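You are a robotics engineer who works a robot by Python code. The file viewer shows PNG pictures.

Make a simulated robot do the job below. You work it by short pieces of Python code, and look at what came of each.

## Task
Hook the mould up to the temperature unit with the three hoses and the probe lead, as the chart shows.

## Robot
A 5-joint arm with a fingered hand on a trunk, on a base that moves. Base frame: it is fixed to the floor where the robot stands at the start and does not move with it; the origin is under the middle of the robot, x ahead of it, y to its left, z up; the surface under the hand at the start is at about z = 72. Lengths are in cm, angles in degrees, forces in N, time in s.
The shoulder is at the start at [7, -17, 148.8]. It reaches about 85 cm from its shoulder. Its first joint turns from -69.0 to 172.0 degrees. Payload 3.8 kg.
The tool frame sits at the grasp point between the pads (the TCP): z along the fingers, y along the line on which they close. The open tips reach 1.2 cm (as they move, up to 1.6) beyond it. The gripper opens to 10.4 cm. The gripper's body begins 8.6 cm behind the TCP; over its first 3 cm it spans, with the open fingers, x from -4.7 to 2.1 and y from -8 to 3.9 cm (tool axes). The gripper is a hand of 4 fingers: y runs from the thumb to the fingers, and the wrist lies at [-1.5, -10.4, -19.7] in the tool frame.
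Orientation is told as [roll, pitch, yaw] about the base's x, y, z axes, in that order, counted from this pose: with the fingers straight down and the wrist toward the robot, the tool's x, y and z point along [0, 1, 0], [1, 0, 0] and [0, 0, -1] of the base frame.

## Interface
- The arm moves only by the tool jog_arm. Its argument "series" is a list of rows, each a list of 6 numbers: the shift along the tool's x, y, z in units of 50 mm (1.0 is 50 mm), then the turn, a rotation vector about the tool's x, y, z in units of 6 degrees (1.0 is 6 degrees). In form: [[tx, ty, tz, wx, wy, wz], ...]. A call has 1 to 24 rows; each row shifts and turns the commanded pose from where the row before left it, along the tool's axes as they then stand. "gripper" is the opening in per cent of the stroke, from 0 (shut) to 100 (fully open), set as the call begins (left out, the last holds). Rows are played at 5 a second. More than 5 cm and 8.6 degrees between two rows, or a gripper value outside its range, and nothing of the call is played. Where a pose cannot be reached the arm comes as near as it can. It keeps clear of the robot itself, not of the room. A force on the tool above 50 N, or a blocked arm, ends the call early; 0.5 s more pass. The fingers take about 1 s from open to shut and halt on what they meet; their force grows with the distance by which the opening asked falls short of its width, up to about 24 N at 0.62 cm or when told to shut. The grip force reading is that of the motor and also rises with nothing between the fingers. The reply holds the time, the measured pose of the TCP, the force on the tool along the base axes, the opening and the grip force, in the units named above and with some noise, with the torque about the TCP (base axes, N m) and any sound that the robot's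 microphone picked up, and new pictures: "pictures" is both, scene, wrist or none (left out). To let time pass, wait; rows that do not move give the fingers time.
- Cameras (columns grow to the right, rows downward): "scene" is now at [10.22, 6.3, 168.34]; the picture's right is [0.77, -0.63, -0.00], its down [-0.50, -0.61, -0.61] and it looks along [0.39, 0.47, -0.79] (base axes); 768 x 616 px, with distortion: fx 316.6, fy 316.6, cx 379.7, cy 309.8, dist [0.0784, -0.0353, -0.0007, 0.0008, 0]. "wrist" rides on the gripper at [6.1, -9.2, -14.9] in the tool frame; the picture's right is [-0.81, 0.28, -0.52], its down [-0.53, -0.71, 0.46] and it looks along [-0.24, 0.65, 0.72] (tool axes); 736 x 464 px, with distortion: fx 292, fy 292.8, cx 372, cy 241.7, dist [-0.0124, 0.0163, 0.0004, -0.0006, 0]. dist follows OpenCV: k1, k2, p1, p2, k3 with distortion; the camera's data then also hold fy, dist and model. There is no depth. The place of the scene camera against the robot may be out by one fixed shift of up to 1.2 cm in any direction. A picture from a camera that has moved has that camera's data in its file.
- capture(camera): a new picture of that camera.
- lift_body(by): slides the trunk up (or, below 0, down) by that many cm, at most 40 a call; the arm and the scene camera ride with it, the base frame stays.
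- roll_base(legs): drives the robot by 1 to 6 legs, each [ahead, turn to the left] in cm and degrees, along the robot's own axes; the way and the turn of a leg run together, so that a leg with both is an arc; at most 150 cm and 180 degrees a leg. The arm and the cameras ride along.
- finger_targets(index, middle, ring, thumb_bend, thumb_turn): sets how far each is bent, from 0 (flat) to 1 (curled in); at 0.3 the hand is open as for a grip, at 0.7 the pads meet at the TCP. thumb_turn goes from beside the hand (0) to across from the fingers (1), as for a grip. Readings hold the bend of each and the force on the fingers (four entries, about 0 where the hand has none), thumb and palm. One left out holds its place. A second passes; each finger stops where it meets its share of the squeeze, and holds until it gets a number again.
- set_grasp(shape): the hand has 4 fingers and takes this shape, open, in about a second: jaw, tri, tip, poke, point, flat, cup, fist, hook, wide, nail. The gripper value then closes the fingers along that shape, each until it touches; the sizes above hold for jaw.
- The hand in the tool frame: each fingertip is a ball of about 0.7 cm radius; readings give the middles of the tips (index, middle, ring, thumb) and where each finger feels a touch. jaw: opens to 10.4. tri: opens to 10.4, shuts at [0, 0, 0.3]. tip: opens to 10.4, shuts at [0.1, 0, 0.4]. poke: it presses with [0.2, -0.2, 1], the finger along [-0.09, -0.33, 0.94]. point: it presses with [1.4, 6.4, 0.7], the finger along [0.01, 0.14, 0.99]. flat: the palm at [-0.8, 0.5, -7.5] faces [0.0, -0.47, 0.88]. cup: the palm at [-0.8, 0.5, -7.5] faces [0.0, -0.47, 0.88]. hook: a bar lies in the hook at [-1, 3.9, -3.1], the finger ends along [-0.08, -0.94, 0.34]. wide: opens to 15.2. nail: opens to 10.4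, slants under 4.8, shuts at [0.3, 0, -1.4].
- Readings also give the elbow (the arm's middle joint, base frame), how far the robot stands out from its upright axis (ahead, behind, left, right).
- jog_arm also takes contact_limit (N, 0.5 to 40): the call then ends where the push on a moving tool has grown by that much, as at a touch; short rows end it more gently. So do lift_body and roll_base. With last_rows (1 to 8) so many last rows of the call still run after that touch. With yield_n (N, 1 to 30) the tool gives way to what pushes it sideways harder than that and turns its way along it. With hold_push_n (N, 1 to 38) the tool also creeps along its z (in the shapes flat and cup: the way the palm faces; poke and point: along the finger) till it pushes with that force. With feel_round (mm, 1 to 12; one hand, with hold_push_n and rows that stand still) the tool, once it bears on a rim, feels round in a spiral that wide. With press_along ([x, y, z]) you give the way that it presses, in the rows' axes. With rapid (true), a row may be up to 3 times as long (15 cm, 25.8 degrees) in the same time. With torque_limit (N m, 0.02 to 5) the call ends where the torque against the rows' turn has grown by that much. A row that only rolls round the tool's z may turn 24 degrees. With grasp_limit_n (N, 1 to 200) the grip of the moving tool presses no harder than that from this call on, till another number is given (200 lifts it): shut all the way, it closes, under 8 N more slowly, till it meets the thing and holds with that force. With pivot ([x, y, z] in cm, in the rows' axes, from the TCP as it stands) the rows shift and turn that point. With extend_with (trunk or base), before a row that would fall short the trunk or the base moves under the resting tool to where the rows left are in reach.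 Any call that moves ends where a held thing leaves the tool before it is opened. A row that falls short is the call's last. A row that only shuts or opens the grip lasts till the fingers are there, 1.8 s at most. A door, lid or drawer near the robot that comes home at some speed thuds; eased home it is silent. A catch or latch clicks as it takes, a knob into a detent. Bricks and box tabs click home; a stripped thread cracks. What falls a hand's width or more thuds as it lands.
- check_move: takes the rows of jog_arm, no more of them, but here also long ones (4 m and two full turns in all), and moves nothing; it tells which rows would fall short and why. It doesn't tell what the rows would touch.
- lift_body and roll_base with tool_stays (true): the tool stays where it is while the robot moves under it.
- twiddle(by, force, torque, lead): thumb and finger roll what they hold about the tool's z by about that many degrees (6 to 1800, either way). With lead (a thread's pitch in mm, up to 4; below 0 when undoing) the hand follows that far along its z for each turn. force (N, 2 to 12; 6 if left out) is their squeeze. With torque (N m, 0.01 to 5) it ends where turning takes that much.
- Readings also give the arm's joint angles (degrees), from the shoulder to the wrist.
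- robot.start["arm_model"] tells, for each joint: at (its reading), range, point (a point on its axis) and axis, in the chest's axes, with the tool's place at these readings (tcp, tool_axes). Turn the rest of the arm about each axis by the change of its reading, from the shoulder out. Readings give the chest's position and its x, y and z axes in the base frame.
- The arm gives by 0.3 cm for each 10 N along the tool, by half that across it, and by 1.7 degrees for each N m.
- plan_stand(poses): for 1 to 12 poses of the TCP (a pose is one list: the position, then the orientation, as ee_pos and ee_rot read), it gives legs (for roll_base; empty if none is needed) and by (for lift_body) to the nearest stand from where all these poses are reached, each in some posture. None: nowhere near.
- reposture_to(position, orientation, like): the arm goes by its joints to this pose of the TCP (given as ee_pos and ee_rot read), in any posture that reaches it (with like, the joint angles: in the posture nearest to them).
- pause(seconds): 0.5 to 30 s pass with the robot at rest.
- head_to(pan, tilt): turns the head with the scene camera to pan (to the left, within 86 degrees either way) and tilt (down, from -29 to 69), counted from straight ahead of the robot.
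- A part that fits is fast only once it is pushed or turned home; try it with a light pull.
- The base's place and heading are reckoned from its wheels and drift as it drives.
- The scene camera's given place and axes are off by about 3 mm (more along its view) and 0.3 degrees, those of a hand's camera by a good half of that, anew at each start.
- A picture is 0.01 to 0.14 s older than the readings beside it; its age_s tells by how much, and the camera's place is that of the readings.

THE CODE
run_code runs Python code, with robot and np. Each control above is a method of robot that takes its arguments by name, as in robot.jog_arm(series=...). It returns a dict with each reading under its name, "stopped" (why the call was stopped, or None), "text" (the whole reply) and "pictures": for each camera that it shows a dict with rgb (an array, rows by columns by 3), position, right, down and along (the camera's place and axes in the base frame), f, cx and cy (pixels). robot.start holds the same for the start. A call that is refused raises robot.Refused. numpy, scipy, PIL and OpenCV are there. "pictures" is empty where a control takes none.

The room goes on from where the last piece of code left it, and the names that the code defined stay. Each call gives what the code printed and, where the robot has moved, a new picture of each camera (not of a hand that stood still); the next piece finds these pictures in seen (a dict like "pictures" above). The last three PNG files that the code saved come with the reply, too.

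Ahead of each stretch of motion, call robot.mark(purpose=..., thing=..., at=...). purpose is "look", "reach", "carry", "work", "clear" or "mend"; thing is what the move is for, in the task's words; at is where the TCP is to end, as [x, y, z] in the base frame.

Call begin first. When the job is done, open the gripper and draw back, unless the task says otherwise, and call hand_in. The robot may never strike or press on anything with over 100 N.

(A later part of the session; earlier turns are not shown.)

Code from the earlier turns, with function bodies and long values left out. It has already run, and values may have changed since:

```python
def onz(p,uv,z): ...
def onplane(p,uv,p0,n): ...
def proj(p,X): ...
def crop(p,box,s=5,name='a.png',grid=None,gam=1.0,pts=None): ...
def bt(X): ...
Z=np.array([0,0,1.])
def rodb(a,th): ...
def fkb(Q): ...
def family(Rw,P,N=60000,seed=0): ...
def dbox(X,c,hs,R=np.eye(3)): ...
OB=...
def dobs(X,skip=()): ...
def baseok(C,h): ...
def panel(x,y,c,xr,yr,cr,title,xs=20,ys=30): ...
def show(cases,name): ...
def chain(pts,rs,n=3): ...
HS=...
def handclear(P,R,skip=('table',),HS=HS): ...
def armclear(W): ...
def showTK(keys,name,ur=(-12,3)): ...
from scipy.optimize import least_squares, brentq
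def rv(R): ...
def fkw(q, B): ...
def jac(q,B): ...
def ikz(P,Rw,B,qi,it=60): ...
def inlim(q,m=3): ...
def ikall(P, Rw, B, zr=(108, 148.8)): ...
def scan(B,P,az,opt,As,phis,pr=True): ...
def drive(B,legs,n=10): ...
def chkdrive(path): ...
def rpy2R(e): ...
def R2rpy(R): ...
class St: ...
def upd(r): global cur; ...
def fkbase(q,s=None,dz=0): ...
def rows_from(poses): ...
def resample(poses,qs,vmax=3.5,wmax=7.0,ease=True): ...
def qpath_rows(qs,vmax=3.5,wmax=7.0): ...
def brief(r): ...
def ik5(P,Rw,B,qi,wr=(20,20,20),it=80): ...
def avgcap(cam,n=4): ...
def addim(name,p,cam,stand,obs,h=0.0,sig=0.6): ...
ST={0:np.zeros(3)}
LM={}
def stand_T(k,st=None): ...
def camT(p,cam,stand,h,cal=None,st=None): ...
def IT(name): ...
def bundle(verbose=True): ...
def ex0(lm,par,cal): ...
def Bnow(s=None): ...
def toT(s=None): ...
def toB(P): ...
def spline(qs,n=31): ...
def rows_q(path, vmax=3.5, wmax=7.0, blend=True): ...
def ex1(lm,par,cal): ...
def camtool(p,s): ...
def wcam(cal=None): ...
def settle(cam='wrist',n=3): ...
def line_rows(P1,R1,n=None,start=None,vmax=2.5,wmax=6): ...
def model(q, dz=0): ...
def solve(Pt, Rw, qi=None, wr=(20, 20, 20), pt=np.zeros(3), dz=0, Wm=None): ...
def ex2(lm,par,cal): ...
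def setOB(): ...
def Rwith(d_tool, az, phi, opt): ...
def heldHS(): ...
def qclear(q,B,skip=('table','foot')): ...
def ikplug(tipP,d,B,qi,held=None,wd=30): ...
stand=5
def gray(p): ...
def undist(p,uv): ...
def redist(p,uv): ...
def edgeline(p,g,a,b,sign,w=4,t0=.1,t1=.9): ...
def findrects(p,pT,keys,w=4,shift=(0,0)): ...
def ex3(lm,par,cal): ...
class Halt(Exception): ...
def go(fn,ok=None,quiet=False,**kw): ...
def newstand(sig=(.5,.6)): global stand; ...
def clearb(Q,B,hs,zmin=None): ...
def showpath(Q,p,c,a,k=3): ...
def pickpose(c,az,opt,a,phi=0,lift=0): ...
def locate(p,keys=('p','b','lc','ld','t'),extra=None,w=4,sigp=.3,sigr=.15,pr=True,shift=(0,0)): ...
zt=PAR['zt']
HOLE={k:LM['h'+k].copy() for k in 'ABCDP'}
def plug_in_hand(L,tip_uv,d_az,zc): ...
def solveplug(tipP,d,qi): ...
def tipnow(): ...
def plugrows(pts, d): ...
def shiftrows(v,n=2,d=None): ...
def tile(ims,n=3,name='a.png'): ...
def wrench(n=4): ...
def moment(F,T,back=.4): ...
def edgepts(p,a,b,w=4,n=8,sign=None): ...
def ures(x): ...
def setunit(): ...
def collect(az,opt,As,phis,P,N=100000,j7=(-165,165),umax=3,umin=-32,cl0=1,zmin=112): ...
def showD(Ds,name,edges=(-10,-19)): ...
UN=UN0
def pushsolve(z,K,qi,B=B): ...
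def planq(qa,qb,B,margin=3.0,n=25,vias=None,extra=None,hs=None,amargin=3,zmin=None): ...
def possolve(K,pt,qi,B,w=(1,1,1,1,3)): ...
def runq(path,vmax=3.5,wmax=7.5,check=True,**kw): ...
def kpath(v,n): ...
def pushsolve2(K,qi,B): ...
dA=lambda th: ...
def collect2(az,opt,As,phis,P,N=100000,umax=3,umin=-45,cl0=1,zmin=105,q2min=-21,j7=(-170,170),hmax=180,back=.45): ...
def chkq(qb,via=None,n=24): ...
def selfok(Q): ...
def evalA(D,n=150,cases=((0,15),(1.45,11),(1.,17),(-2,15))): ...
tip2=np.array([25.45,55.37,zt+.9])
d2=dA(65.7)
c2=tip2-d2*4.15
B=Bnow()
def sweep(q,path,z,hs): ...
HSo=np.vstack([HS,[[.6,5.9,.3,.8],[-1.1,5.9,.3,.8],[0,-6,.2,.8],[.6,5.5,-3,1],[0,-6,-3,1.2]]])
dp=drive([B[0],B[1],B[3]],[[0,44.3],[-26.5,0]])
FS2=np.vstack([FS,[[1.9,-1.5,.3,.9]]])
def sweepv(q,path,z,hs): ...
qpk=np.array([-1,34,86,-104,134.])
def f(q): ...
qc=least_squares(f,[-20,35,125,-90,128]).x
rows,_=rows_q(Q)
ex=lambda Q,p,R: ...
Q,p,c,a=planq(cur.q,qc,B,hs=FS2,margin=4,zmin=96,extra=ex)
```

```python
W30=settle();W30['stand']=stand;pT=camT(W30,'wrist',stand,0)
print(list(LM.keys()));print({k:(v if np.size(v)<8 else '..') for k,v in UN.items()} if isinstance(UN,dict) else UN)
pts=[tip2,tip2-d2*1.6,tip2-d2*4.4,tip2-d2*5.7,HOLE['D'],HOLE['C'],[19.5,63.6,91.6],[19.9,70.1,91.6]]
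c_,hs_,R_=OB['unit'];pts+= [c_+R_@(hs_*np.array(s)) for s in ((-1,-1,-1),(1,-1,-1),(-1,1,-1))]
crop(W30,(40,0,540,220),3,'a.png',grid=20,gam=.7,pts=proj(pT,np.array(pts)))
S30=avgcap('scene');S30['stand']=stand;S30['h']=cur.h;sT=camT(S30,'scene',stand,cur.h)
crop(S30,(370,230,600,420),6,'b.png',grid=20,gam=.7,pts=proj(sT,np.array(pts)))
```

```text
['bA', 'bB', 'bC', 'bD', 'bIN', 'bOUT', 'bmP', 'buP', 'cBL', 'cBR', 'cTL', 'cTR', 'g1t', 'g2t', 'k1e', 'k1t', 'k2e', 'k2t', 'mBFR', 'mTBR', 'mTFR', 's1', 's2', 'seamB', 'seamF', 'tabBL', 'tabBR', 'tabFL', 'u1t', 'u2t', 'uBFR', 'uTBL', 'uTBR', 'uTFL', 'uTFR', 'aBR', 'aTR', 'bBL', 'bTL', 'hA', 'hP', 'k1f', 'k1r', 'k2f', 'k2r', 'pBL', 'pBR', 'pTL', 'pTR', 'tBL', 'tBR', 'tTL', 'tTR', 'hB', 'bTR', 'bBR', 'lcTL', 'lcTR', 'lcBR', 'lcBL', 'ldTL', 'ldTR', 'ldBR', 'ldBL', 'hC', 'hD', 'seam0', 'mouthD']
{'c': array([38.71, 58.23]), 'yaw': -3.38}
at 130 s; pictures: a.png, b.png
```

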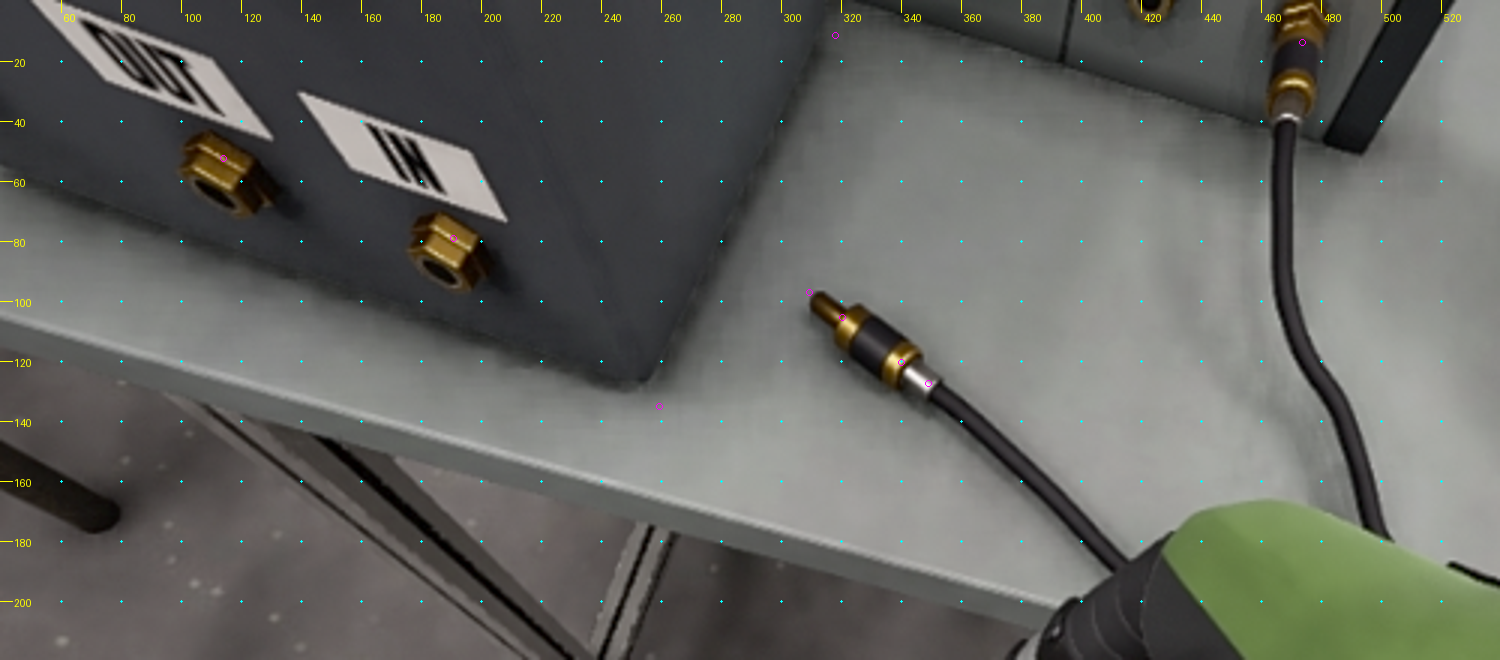

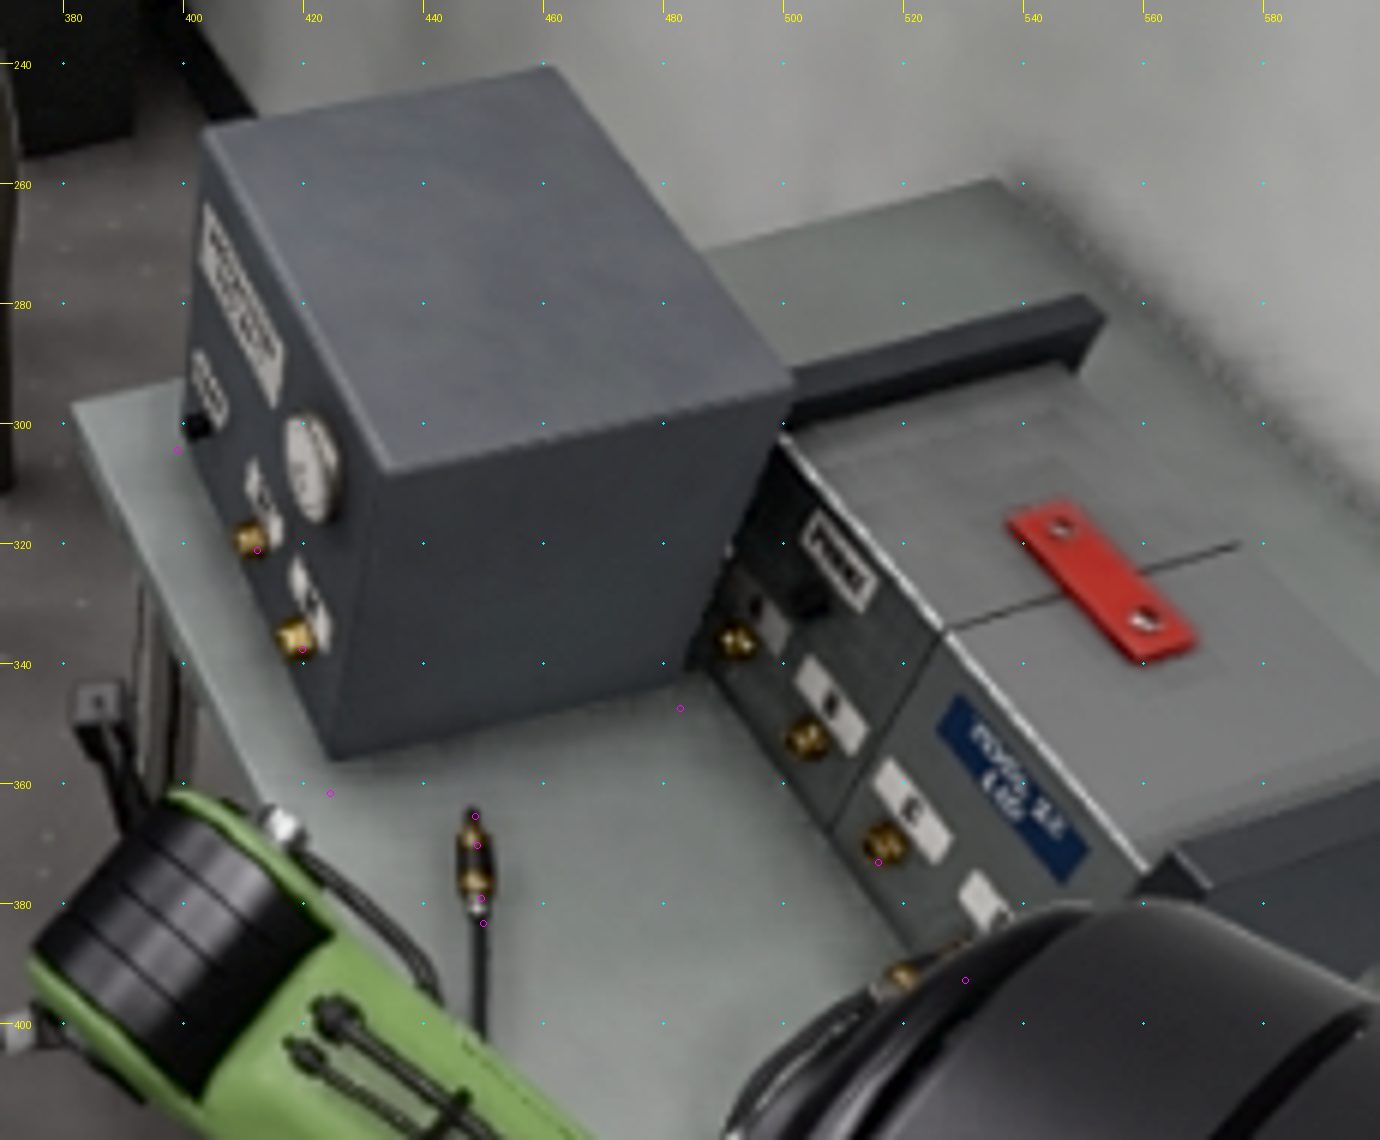

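```python
B=Bnow()
tp=onz(pT,(310.5,98),zt+.9);fe=onz(pT,(350.5,129),zt+.9);print(tp,fe,np.linalg.norm(tp-fe),np.degrees(np.arctan2(*(tp-fe)[1::-1])))
P,Rw=pickpose(c2,66.5,1,12,0);s=ikall(P,Rw,B);print(s)
q,z=s[0]
Q,p,c,a=planq(cur.q,q,B,hs=HS,margin=3,zmin=95);showpath(Q,p,c,a,3)
assert c.min()>2
robot.mark(purpose='reach',thing='black hose, second end',at=toB(P).round(1).tolist())
runq(Q,gripper=30)
W31=settle();pT=camT(W31,'wrist',stand,0);print(toT()[0],Bnow())
crop(W31,(240,60,480,260),5,'a.png',grid=10,gam=.7,pts=proj(pT,np.array([tip2,tip2-d2*1.6,tip2-d2*4.4,tip2-d2*5.7])))
```

```text
[25.38 55.21 86.01] [22.93 49.97 86.01] 5.78754332482617 65.01772023829739
[(array([  -1.75,   34.68,   86.22, -102.31,  133.76]), 138.2352887998964)]
    [-16.  20. 119. -98. 134.] [ 4.3 45.1 95.9] hand 13.2 arm 13.8
    [-15.  23. 116. -99. 134.] [ 7.  46.1 95.8] hand 11.7 arm 13.0
    [ -13.   25.  113. -101.  134.] [ 9.5 47.  95.7] hand 10.4 arm 12.5
    [ -11.   27.  109. -102.  134.] [11.9 47.9 95.4] hand 9.2 arm 12.1
    [ -10.   29.  106. -103.  134.] [14.4 48.7 95.4] hand 8.7 arm 11.8
    [  -8.   32.  102. -104.  134.] [17.2 49.6 95.7] hand 8.5 arm 11.4
    [  -6.   34.   98. -105.  134.] [19.8 50.5 95.9] hand 7.4 arm 11.3
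    [  -4.   35.   93. -104.  134.] [22.  51.2 95.3] hand 4.9 arm 10.2
    [  -2.   35.   86. -102.  134.] [23.7 51.5 94.1] hand 2.4 arm 7.8
rows 8
stopped None; time_s 133.4; ee_pos [11.33, 54.9, 94.17]; ee_rot [11.9, -0.1, -9.6]; force [1.1, 0.2, -0.1]; torque [0.01, 0.03, -0.02]
finger_gap 2.94; gripper_force 0.0; finger forces [0.0, 0.1, 0.0, 0.0, 0.0, 0.0]
fingertips [[0.78, 2.12, 0.4], [-0.91, 2.25, 0.44], [-2.54, -0.75, -5.58], [0.02, -2.43, 0.24]]
joint angles [-1.8, 34.7, 0.0, 86.3, 0.0, -102.4, 133.7]; chest position [-11.12, -1.46, 145.87]; 
  >> joints allow a turn about the tool's z of: [0.0, 0.0]
q err [-0.05  0.02  0.08 -0.09 -0.06]
[24.08 51.51 94.22] [-11.29   2.01 145.87 110.75]
at 133 s; pictures: scene, wrist, a.png
```

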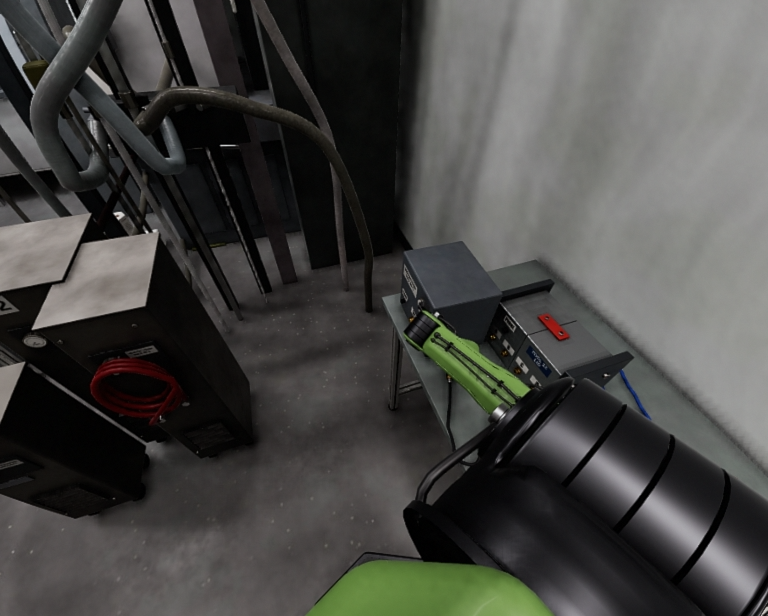

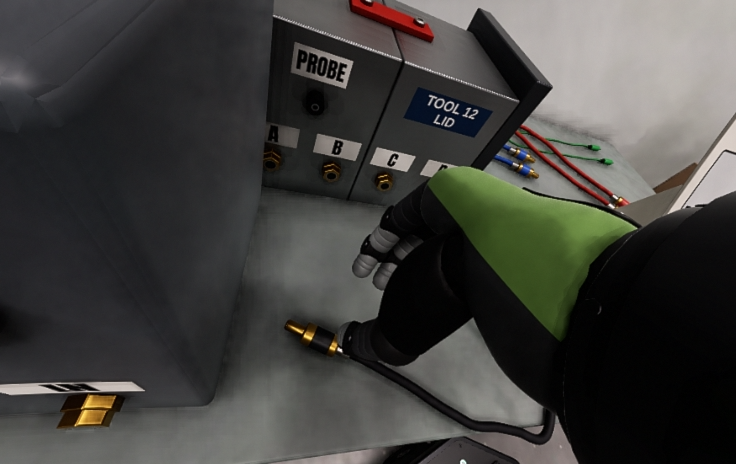

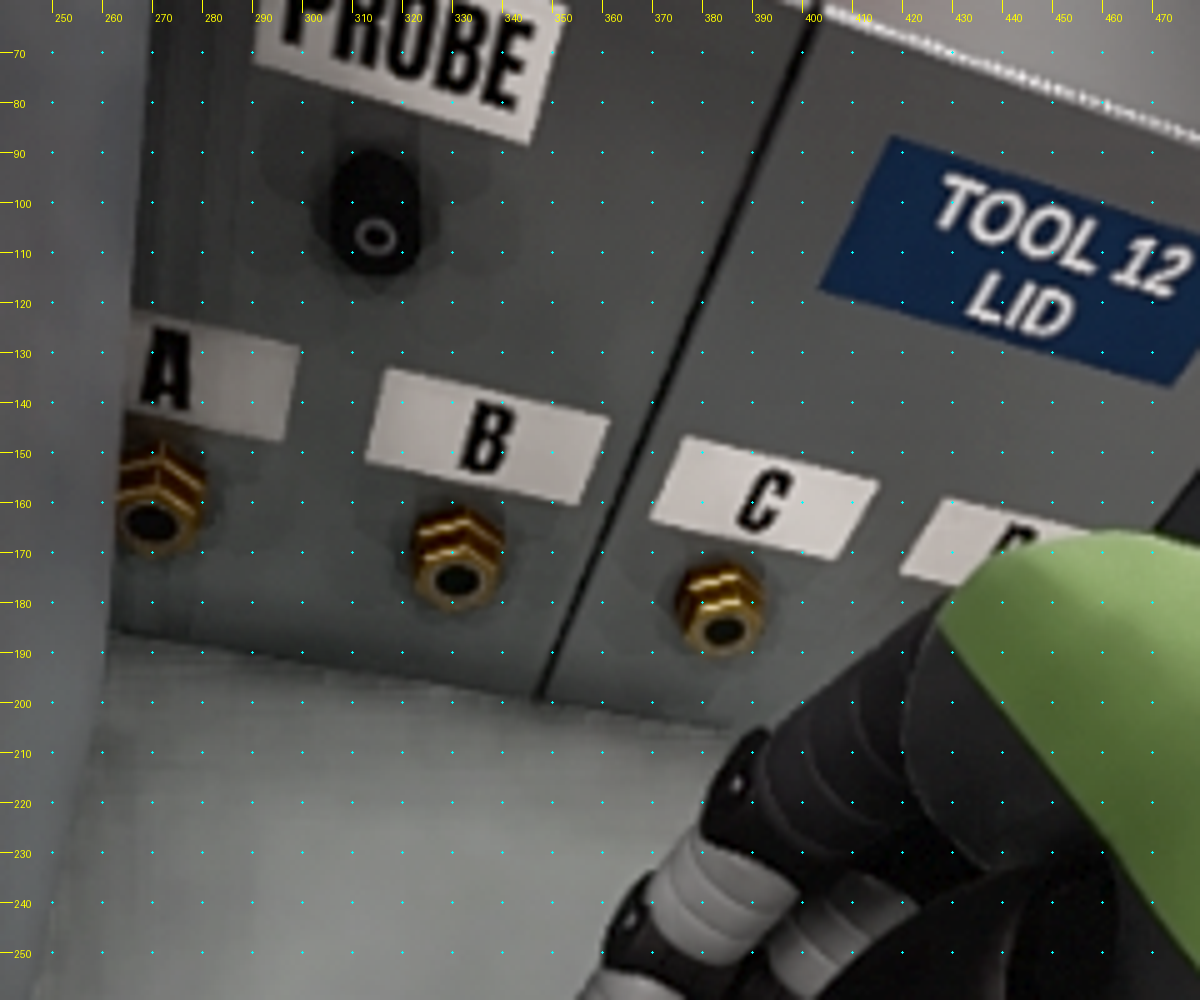

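```python
print(toT()[0]);L31=locate(W31,keys=('p','b','lc','t'),w=6);print(L31['position'])
g=gray(W31)
# silhouette of the unit's rear edge
for y in (20,50,80,110,140,180):
    x0=int(273-y*0.066);seg=g[y-3:y+4,x0-8:x0+9].mean(0);d=np.diff(seg);k=np.argmax(abs(d));w_=abs(d[max(k-1,0):k+2]);x=x0-8+.5+(np.arange(max(k-1,0),max(k-1,0)+len(w_))*w_).sum()/w_.sum()
    print(y,round(x,1),onplane(L31,(x,y),np.array([38.0,0,0]),np.array([1.,0,0])).round(2))
print('holeA',onplane(L31,(270,164.3),HOLE['A'],np.array([1.,0,0])))
crop(W31,(270,300,370,375),12,'a.png',grid=10,gam=.7,pts=proj(L31,np.array([tip2,tip2-d2*1.6,tip2-d2*4.4,tip2-d2*5.7])))
crop(W31,(480,110,660,230),8,'b.png',grid=10,gam=.8)
crop(W31,(0,360,240,464),6,'c.png',grid=10,gam=.7)
```

```text
[24.08 51.51 94.22]
locate 16 shift [ 0.06 -0.35 -0.1  -0.09  0.04  0.01] rms 0.26 TCP [24.13 51.13 94.12]
[ 16.94  57.21 110.07]
20 272.3 [ 38.    58.28 102.23]
50 270.4 [ 38.    58.28 100.56]
80 268.3 [38.   58.28 98.61]
110 266.3 [38.   58.28 96.32]
140 267.4 [38.   58.03 93.65]
180 261.4 [38.   58.27 89.02]
holeA [39.8  57.69 89.51]
at 133 s; pictures: a.png, b.png, c.png
```

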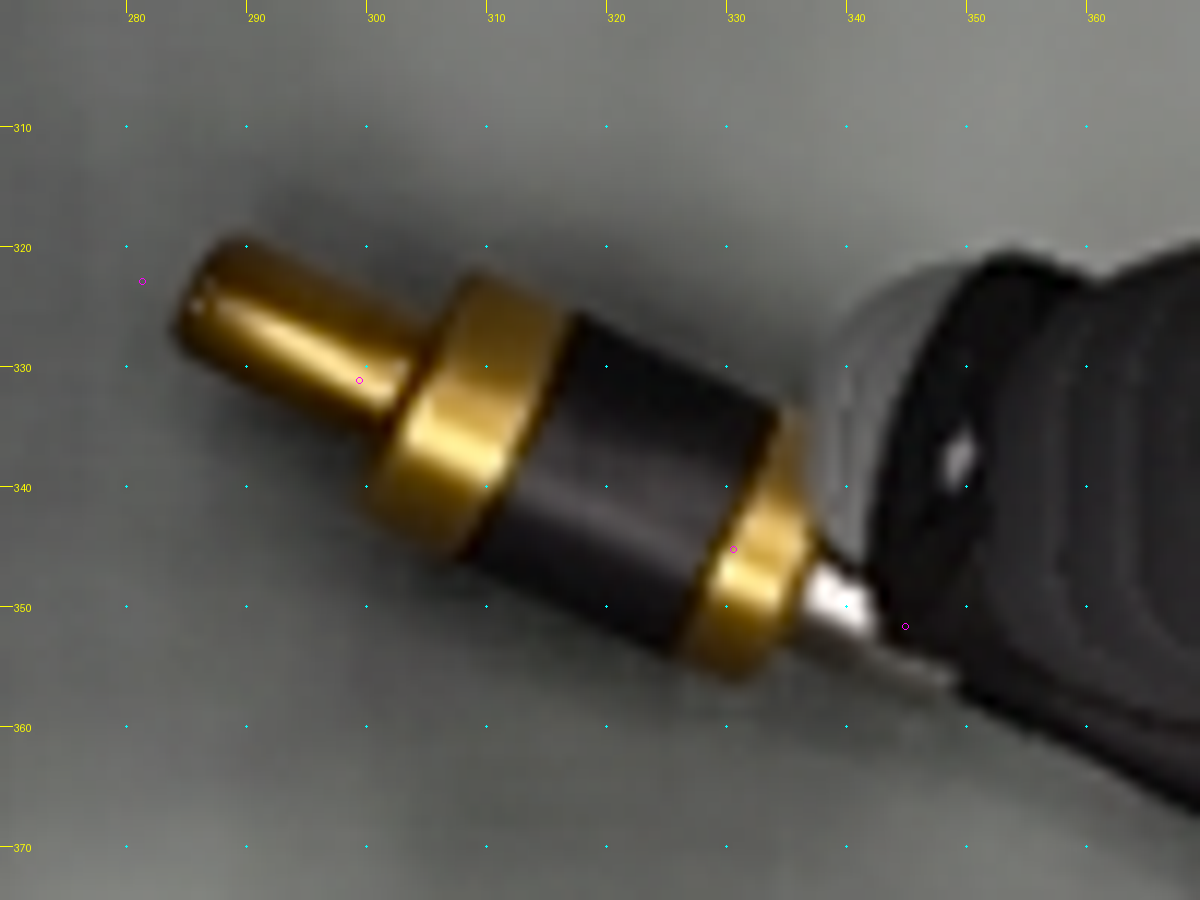

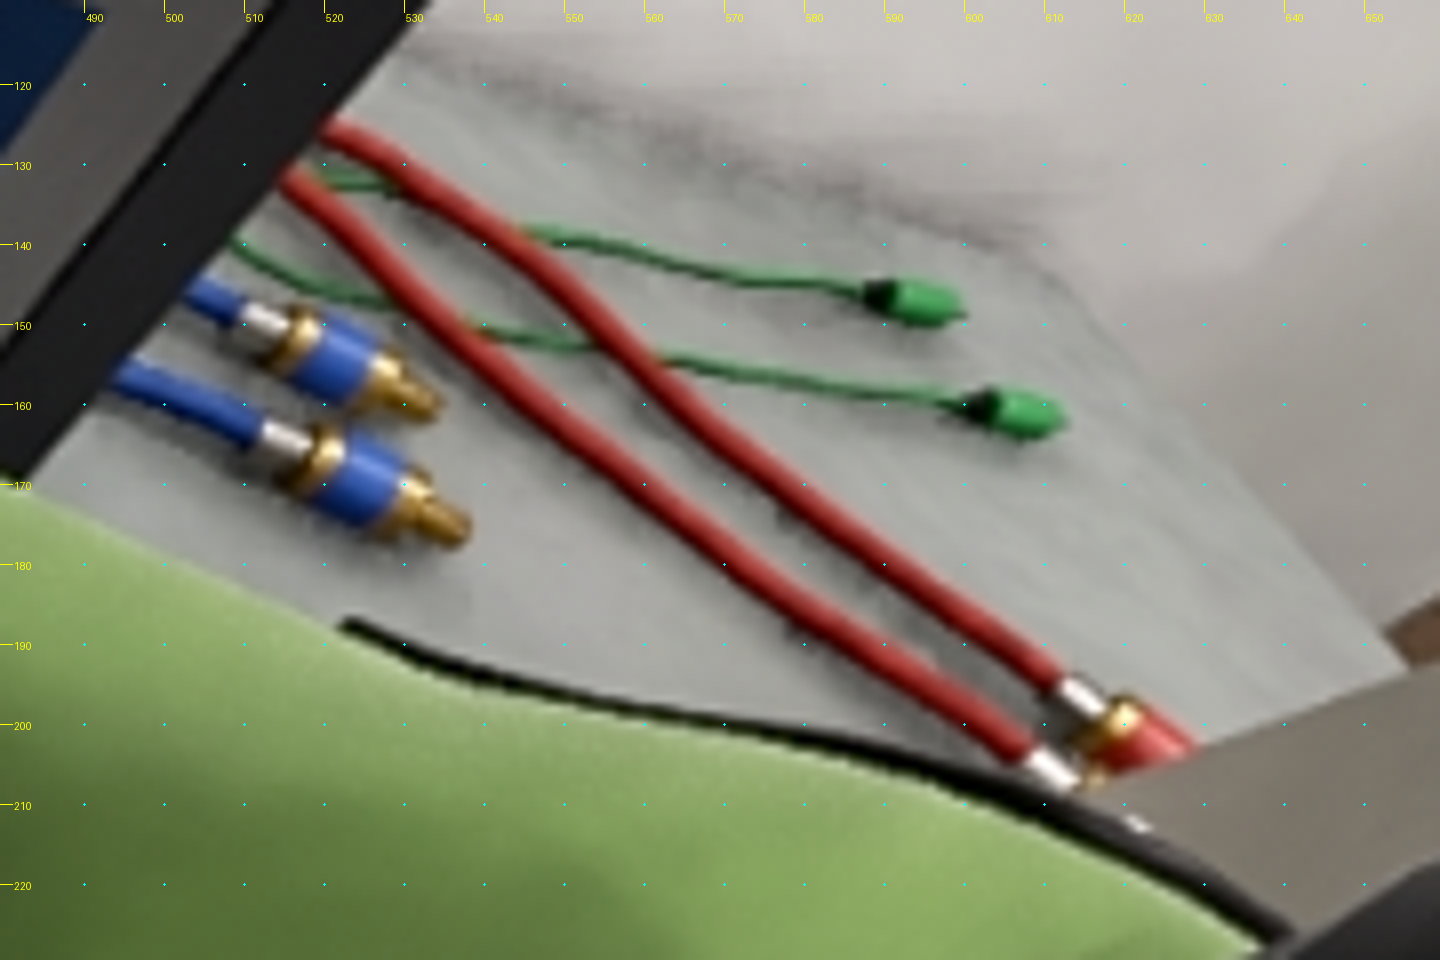

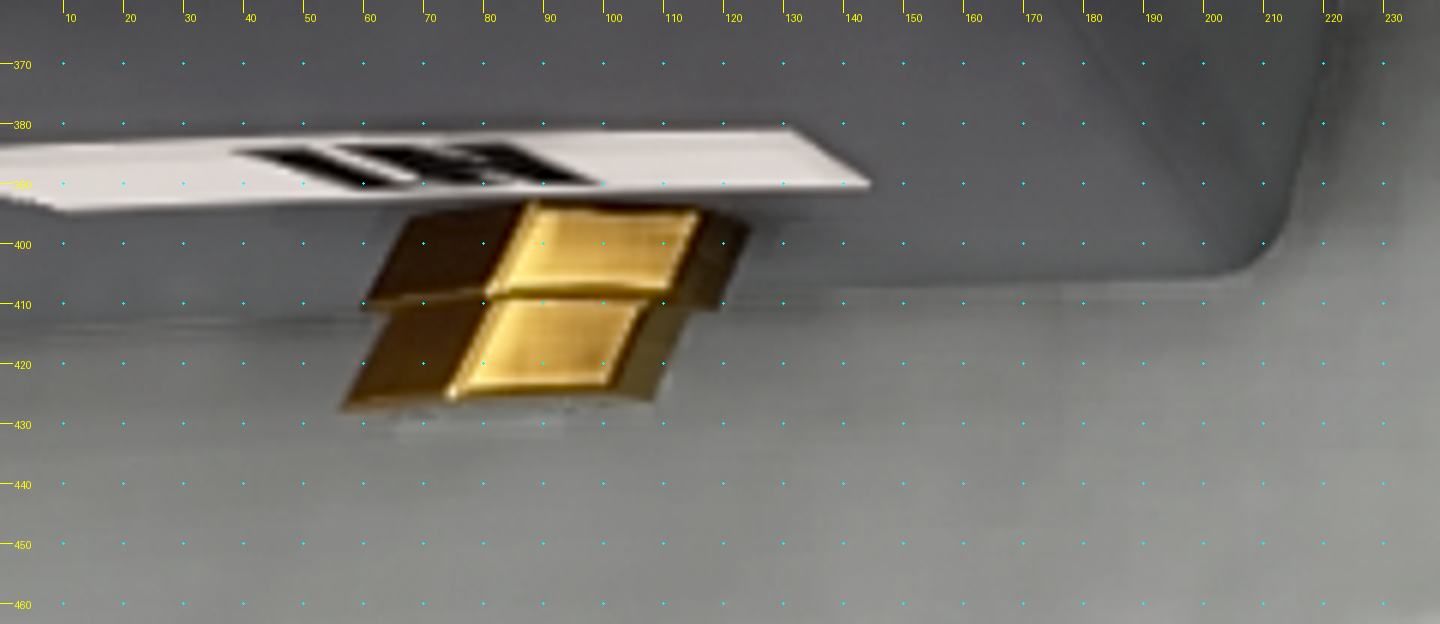

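```python
def fixstand(L,p):
    # move the stand so that the reading of picture p agrees with the located pose L
    Rs,t=stand_T(stand);dv=L['P']-(Rs@p['P']+t);ST[stand][:2]+=dv[:2];cur.P=p['P']+np.array([0,0,dv[2]]);print('stand moved',dv.round(2))
fixstand(L31,W31);print(toT()[0],stand_T(stand))
zc=zt+.9-.03
a1=onz(L31,(286,323.5),zc);a2=onz(L31,(304.2,332.6),zc);a3=onz(L31,(335.8,346.5),zc);a4=onz(L31,(351,352),zc)
print(a1,a2,a3,a4,np.linalg.norm(a1-a2),np.linalg.norm(a2-a3),np.degrees(np.arctan2(*(a1-a3)[1::-1])),np.degrees(np.arctan2(*(a2-a3)[1::-1])))
def plugwire(tip,d,spec=((0,.45),(1.6,.45),(1.6,.9),(2.3,.9),(3.8,.9),(4.4,.9),(4.4,.55),(5.7,.55))):
    e1=np.cross(d,Z);e1/=np.linalg.norm(e1);e2=np.cross(d,e1);t=np.linspace(0,2*np.pi,25)
    return [tip-d*s+r*(np.outer(np.cos(t),e1)+np.outer(np.sin(t),e2)) for s,r in spec]
def overlay(p,pT,curves,box,s=10,name='a.png',gam=.7,grid=10,col=(0,255,255)):
    from PIL import ImageDraw
    im=crop(p,box,s,None,grid,gam);d=ImageDraw.Draw(im)
    for c in curves:
        uv=(proj(pT,c)-box[:2]+.5)*s;d.line([tuple(x) for x in uv],fill=col)
    if name: im.save(name)
    return im
azp=65.0;dpl=dA(azp);tipP=a3+dpl*4.4
overlay(W31,L31,plugwire(tipP,dpl),(270,300,370,375),12)
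```

```text
stand moved [ 0.05 -0.38 -0.09]
[24.13 51.13 94.12] (array([[ 0.97,  0.24,  0.  ],
       [-0.24,  0.97,  0.  ],
       [ 0.  ,  0.  ,  1.  ]]), array([-0.1,  0.4,  0. ]))
[25.42 55.   85.98] [24.69 53.52 85.98] [23.54 50.92 85.98] [23.08 49.65 85.98] 1.652145883647062 2.8390854287026084 65.25623488257044 66.2800379404033
at 133 s; pictures: a.png
```

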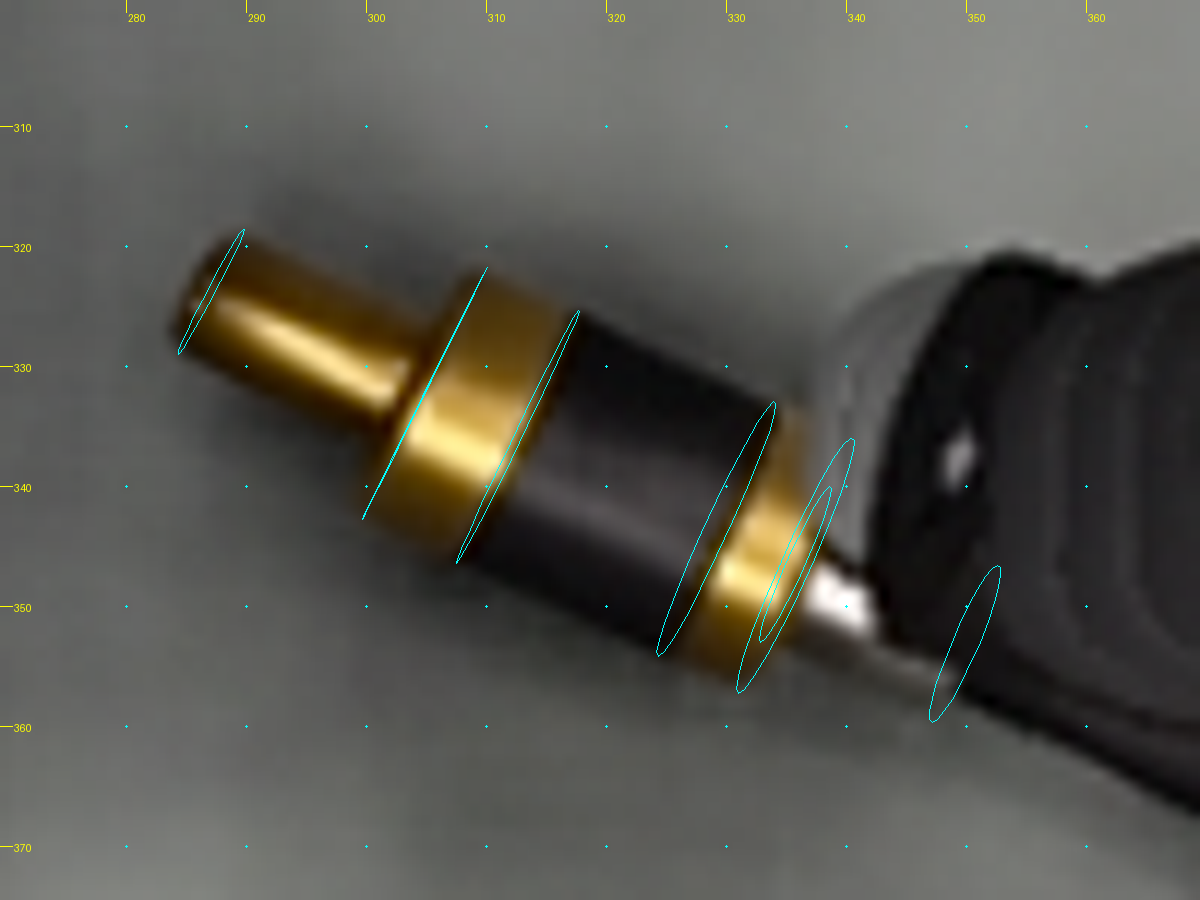

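```python
cg=a3+dpl*.33
P,Rw=pickpose(cg,65.3,1,11.5,-0.5);zn=toT()[0][2]
q,e,er=solve(np.r_[P[:2],zn],Rw);print(P,q.round(1),e,er)
Bk=Bnow();Bk[2]-=zn-P[2];print(qclear(q,Bk))
go('jog_arm',series=rows_from([fkbase(x) for x in np.linspace(cur.q,q,3)]),quiet=True)
print(toT()[0])
go('lift_body',by=-(zn-P[2]-.9),quiet=True)
W32=settle();print(toT()[0]);L32=locate(W32,keys=('p','b','lc','t'),w=5)
overlay(W32,L32,plugwire(tipP,dpl),(280,230,420,340),9)
Pn,Rn=toT();print('plug rear in tool',(a3-Pn)@Rn,'dir',dpl@Rn)
```

```text
[23.65 51.16 86.43] [  -0.8   34.1   85.8 -103.6  134.2] 9.267985105647403e-05 [ 0.03  0.59 -0.04]
(2.0, 7.0)
[23.57 51.23 94.08]
[23.61 51.2  87.52]
locate 11 shift [-0.04  0.08 -0.06 -0.09  0.02  0.05] rms 0.08 TCP [23.57 51.26 87.46]
plug rear in tool [-0.6   0.12  1.39] dir [0.98 0.   0.2 ]
at 136 s; pictures: scene, wrist, a.png
```

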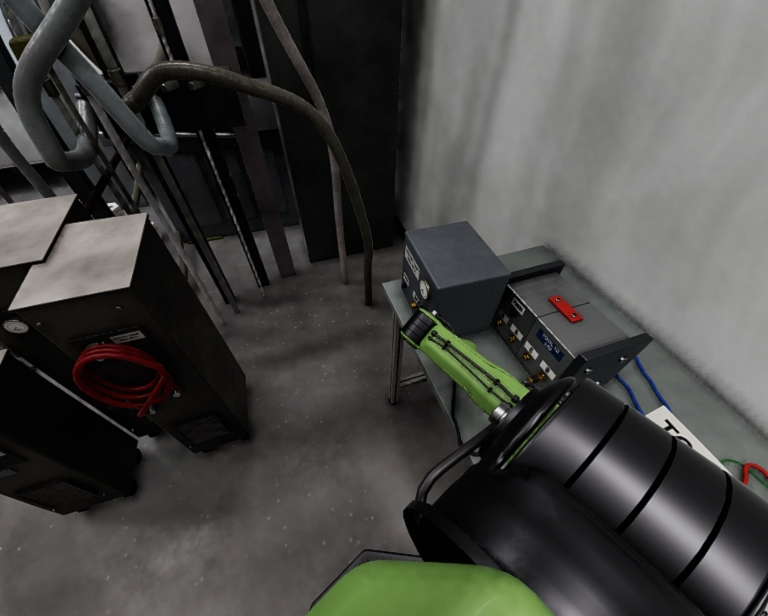

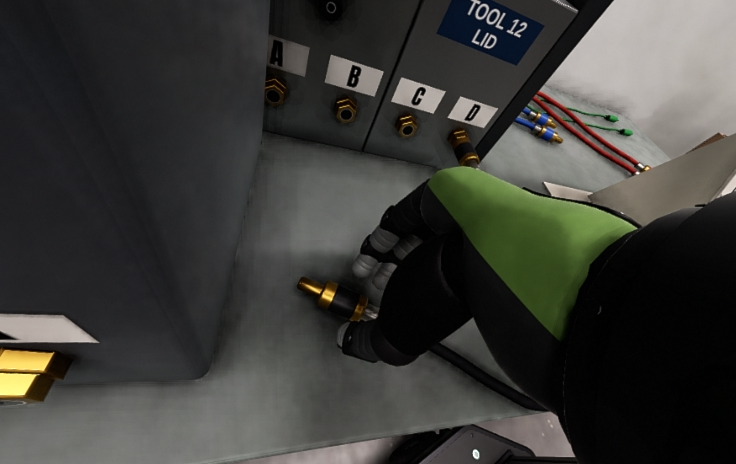

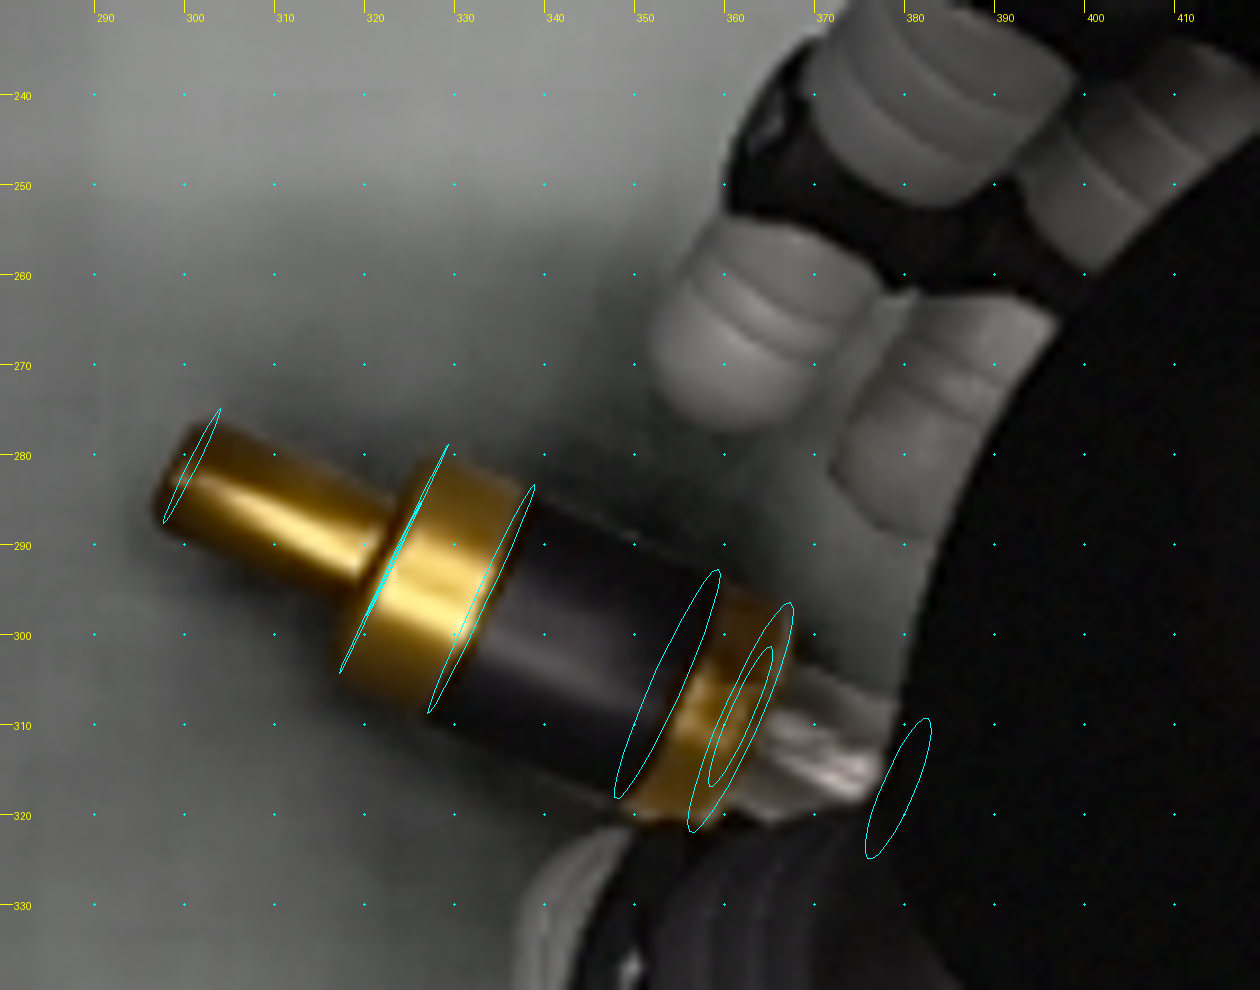

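```python
r=go('lift_body',by=-1.25,contact_limit=2,ok='',quiet=True) if False else upd(robot.lift_body(by=-1.25,contact_limit=2));brief(r)
print(toT()[0])
```

```text
stopped the force on the tool changed by as much as was asked; the commanded pose is now the measured one; time_s 137.1; ee_pos [10.9, 54.84, 86.52]; ee_rot [11.5, 0.1, -11.1]; force [0.3, 0.0, -0.2]; torque [0.01, 0.03, 0.01]
finger_gap 3.0; gripper_force 0.0; finger forces [0.0, 0.5, 0.1, 0.0, 0.1, 0.0]
fingertips [[0.78, 2.12, 0.4], [-0.91, 2.25, 0.44], [-2.54, -0.75, -5.58], [0.02, -2.43, 0.24]]
joint angles [-0.7, 34.1, 0.0, 85.5, 0.0, -103.5, 134.2]; chest position [-11.14, -1.55, 138.27]; 
  >> touch: [-, [-1.27, 2.05, 1.26], -, -]
  >> stopped: the force on the tool changed by as much as was asked; the commanded pose is now the measured one
[23.55 51.06 86.52]
at 137 s; pictures: scene, wrist
```

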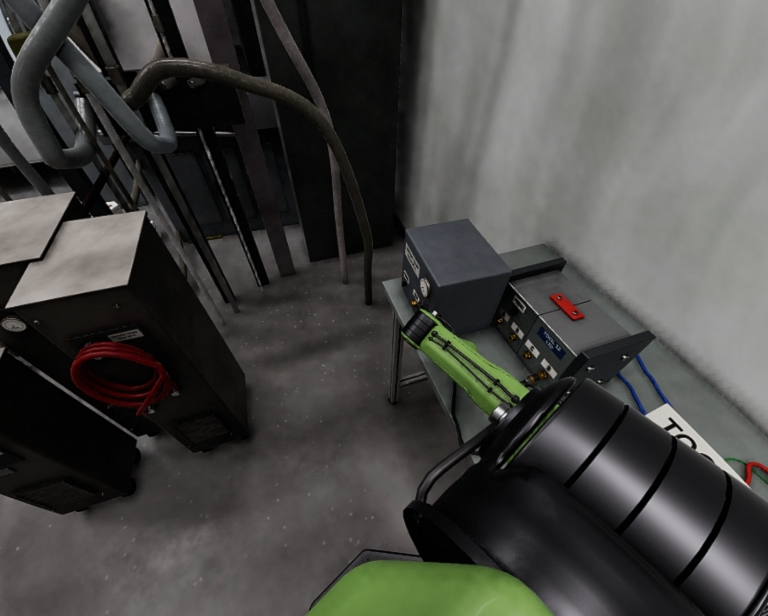

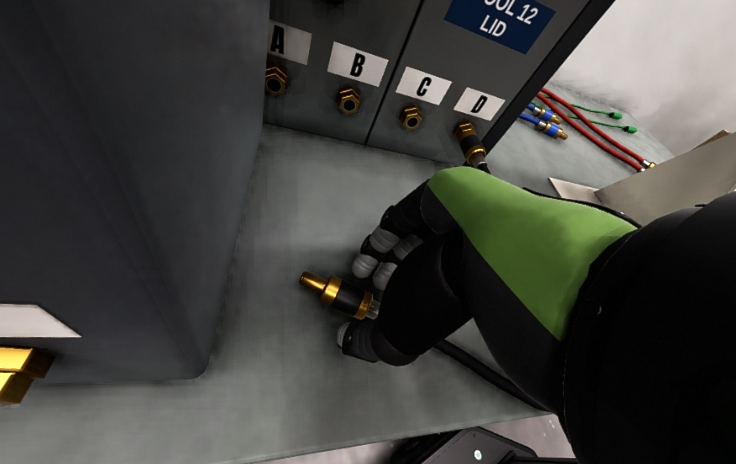

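```python
r=go('jog_arm',series=[[0]*6],gripper=0,grasp_limit_n=8)
W33=settle();L33=locate(W33,keys=('b','lc','ld'),w=5)
overlay(W33,L33,plugwire(tipP,dpl),(280,230,420,340),9)
Pn,Rn=toT();print('plug rear in tool',(a3-Pn)@Rn,'dir',dpl@Rn)
```

```text
[jog_arm] stopped None; time_s 138.4; ee_pos [10.86, 54.82, 86.53]; ee_rot [11.6, 0.2, -11.1]; force [-0.7, 0.5, 0.6]; torque [-0.02, -0.01, -0.01]
finger_gap 1.08; gripper_force 8.4; finger forces [2.5, 1.7, 0.1, 0.1, 3.9, 0.1]
fingertips [[0.93, 1.18, 0.39], [-0.86, 1.11, 0.35], [-2.54, -0.75, -5.58], [-0.01, -1.54, 0.3]]
joint angles [-0.7, 34.1, 0.0, 85.5, 0.0, -103.4, 134.2]; chest position [-11.14, -1.59, 138.26]; 
  >> mean force: [0.07, -0.25, 1.05]
  >> touch: [[0.89, 0.7, 0.46], [-0.71, 0.49, 0.42], -, [0.01, -0.96, 0.44]]
  >> joints allow a turn about the tool's z of: [0.0, 0.0]
locate 12 shift [ 0.06  0.07  0.01 -0.07  0.    0.08] rms 0.09 TCP [23.67 51.26 86.51]
plug rear in tool [-0.45  0.03  0.45] dir [0.98 0.   0.2 ]
at 138 s; pictures: scene, wrist, a.png
```

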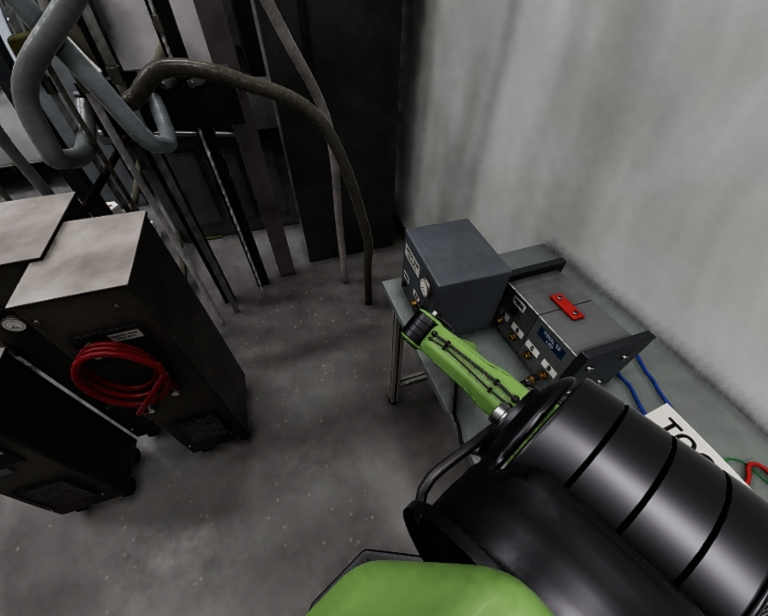

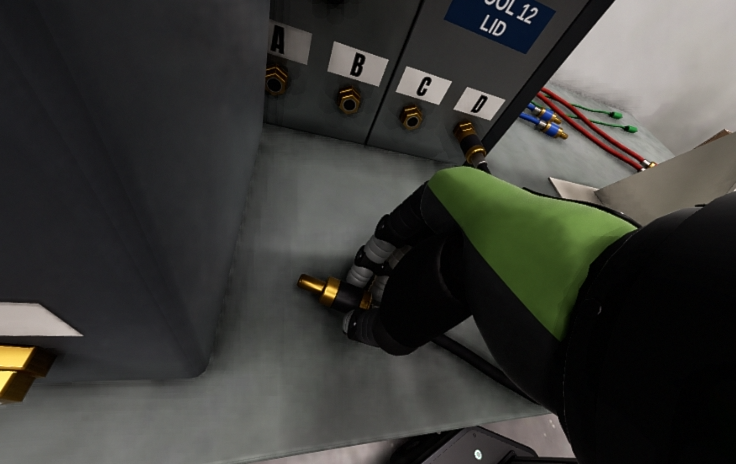

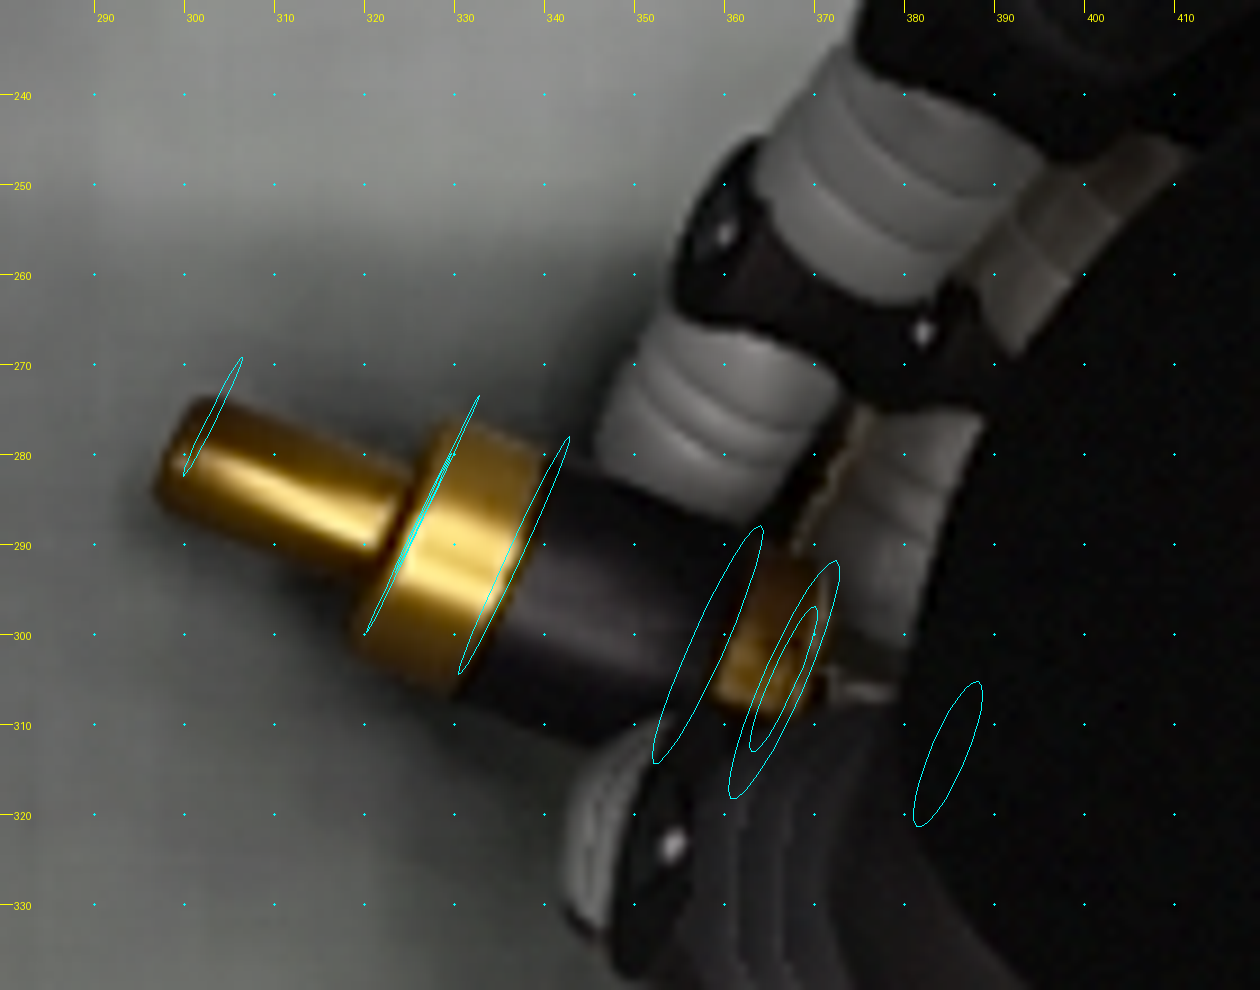

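```python
b1=onz(L33,(299.8,279.7),zc);b2=onz(L33,(324.2,289.3),zc);b3=onz(L33,(365.5,304),zc)
dn=(b1-b3)/np.linalg.norm(b1-b3);print(np.linalg.norm(b1-b2),np.linalg.norm(b2-b3),np.degrees(np.arctan2(dn[1],dn[0])))
Pn,Rn=toT();HELD=dict(d=dn@Rn,tip=(b2+dn*1.6-Pn)@Rn,opt=1);print(HELD)
robot.mark(purpose='carry',thing='black hose, second end, to port A',at=toB(HOLE['A']-dA(15)*2.6).round(1).tolist())
go('lift_body',by=5)
W34=settle()
wc=wcam();im1=overlay(W33,wc,plugwire(HELD['tip'],HELD['d']),(285,250,395,330),7,None);im2=overlay(W34,wc,plugwire(HELD['tip'],HELD['d']),(285,250,395,330),7,None)
tile([im1,im2],2)
```

```text
1.6101619742316653 2.786911720963217 69.78187093697898
{'d': array([ 0.98, -0.08,  0.2 ]), 'tip': array([ 3.91, -0.33,  1.33]), 'opt': 1}
[lift_body] stopped None; time_s 139.7; ee_pos [10.81, 54.68, 91.35]; ee_rot [11.5, 0.2, -11.2]; force [0.0, 0.1, -0.9]; torque [0.02, -0.01, 0.02]
finger_gap 0.89; gripper_force 8.1; finger forces [5.1, 3.6, 0.1, 0.0, 8.3, 0.0]
fingertips [[0.87, 1.22, 0.51], [-0.86, 1.11, 0.35], [-2.56, -0.52, -6.47], [0.03, -1.47, 0.33]]
joint angles [-0.7, 34.0, 0.0, 85.5, 0.0, -103.4, 134.3]; chest position [-11.14, -1.48, 143.3]; 
  >> touch: [[0.83, 0.66, 0.6], [-0.94, 0.59, 0.4], -, [0.01, -0.91, 0.37]]
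at 140 s; pictures: scene, wrist, a.png
```

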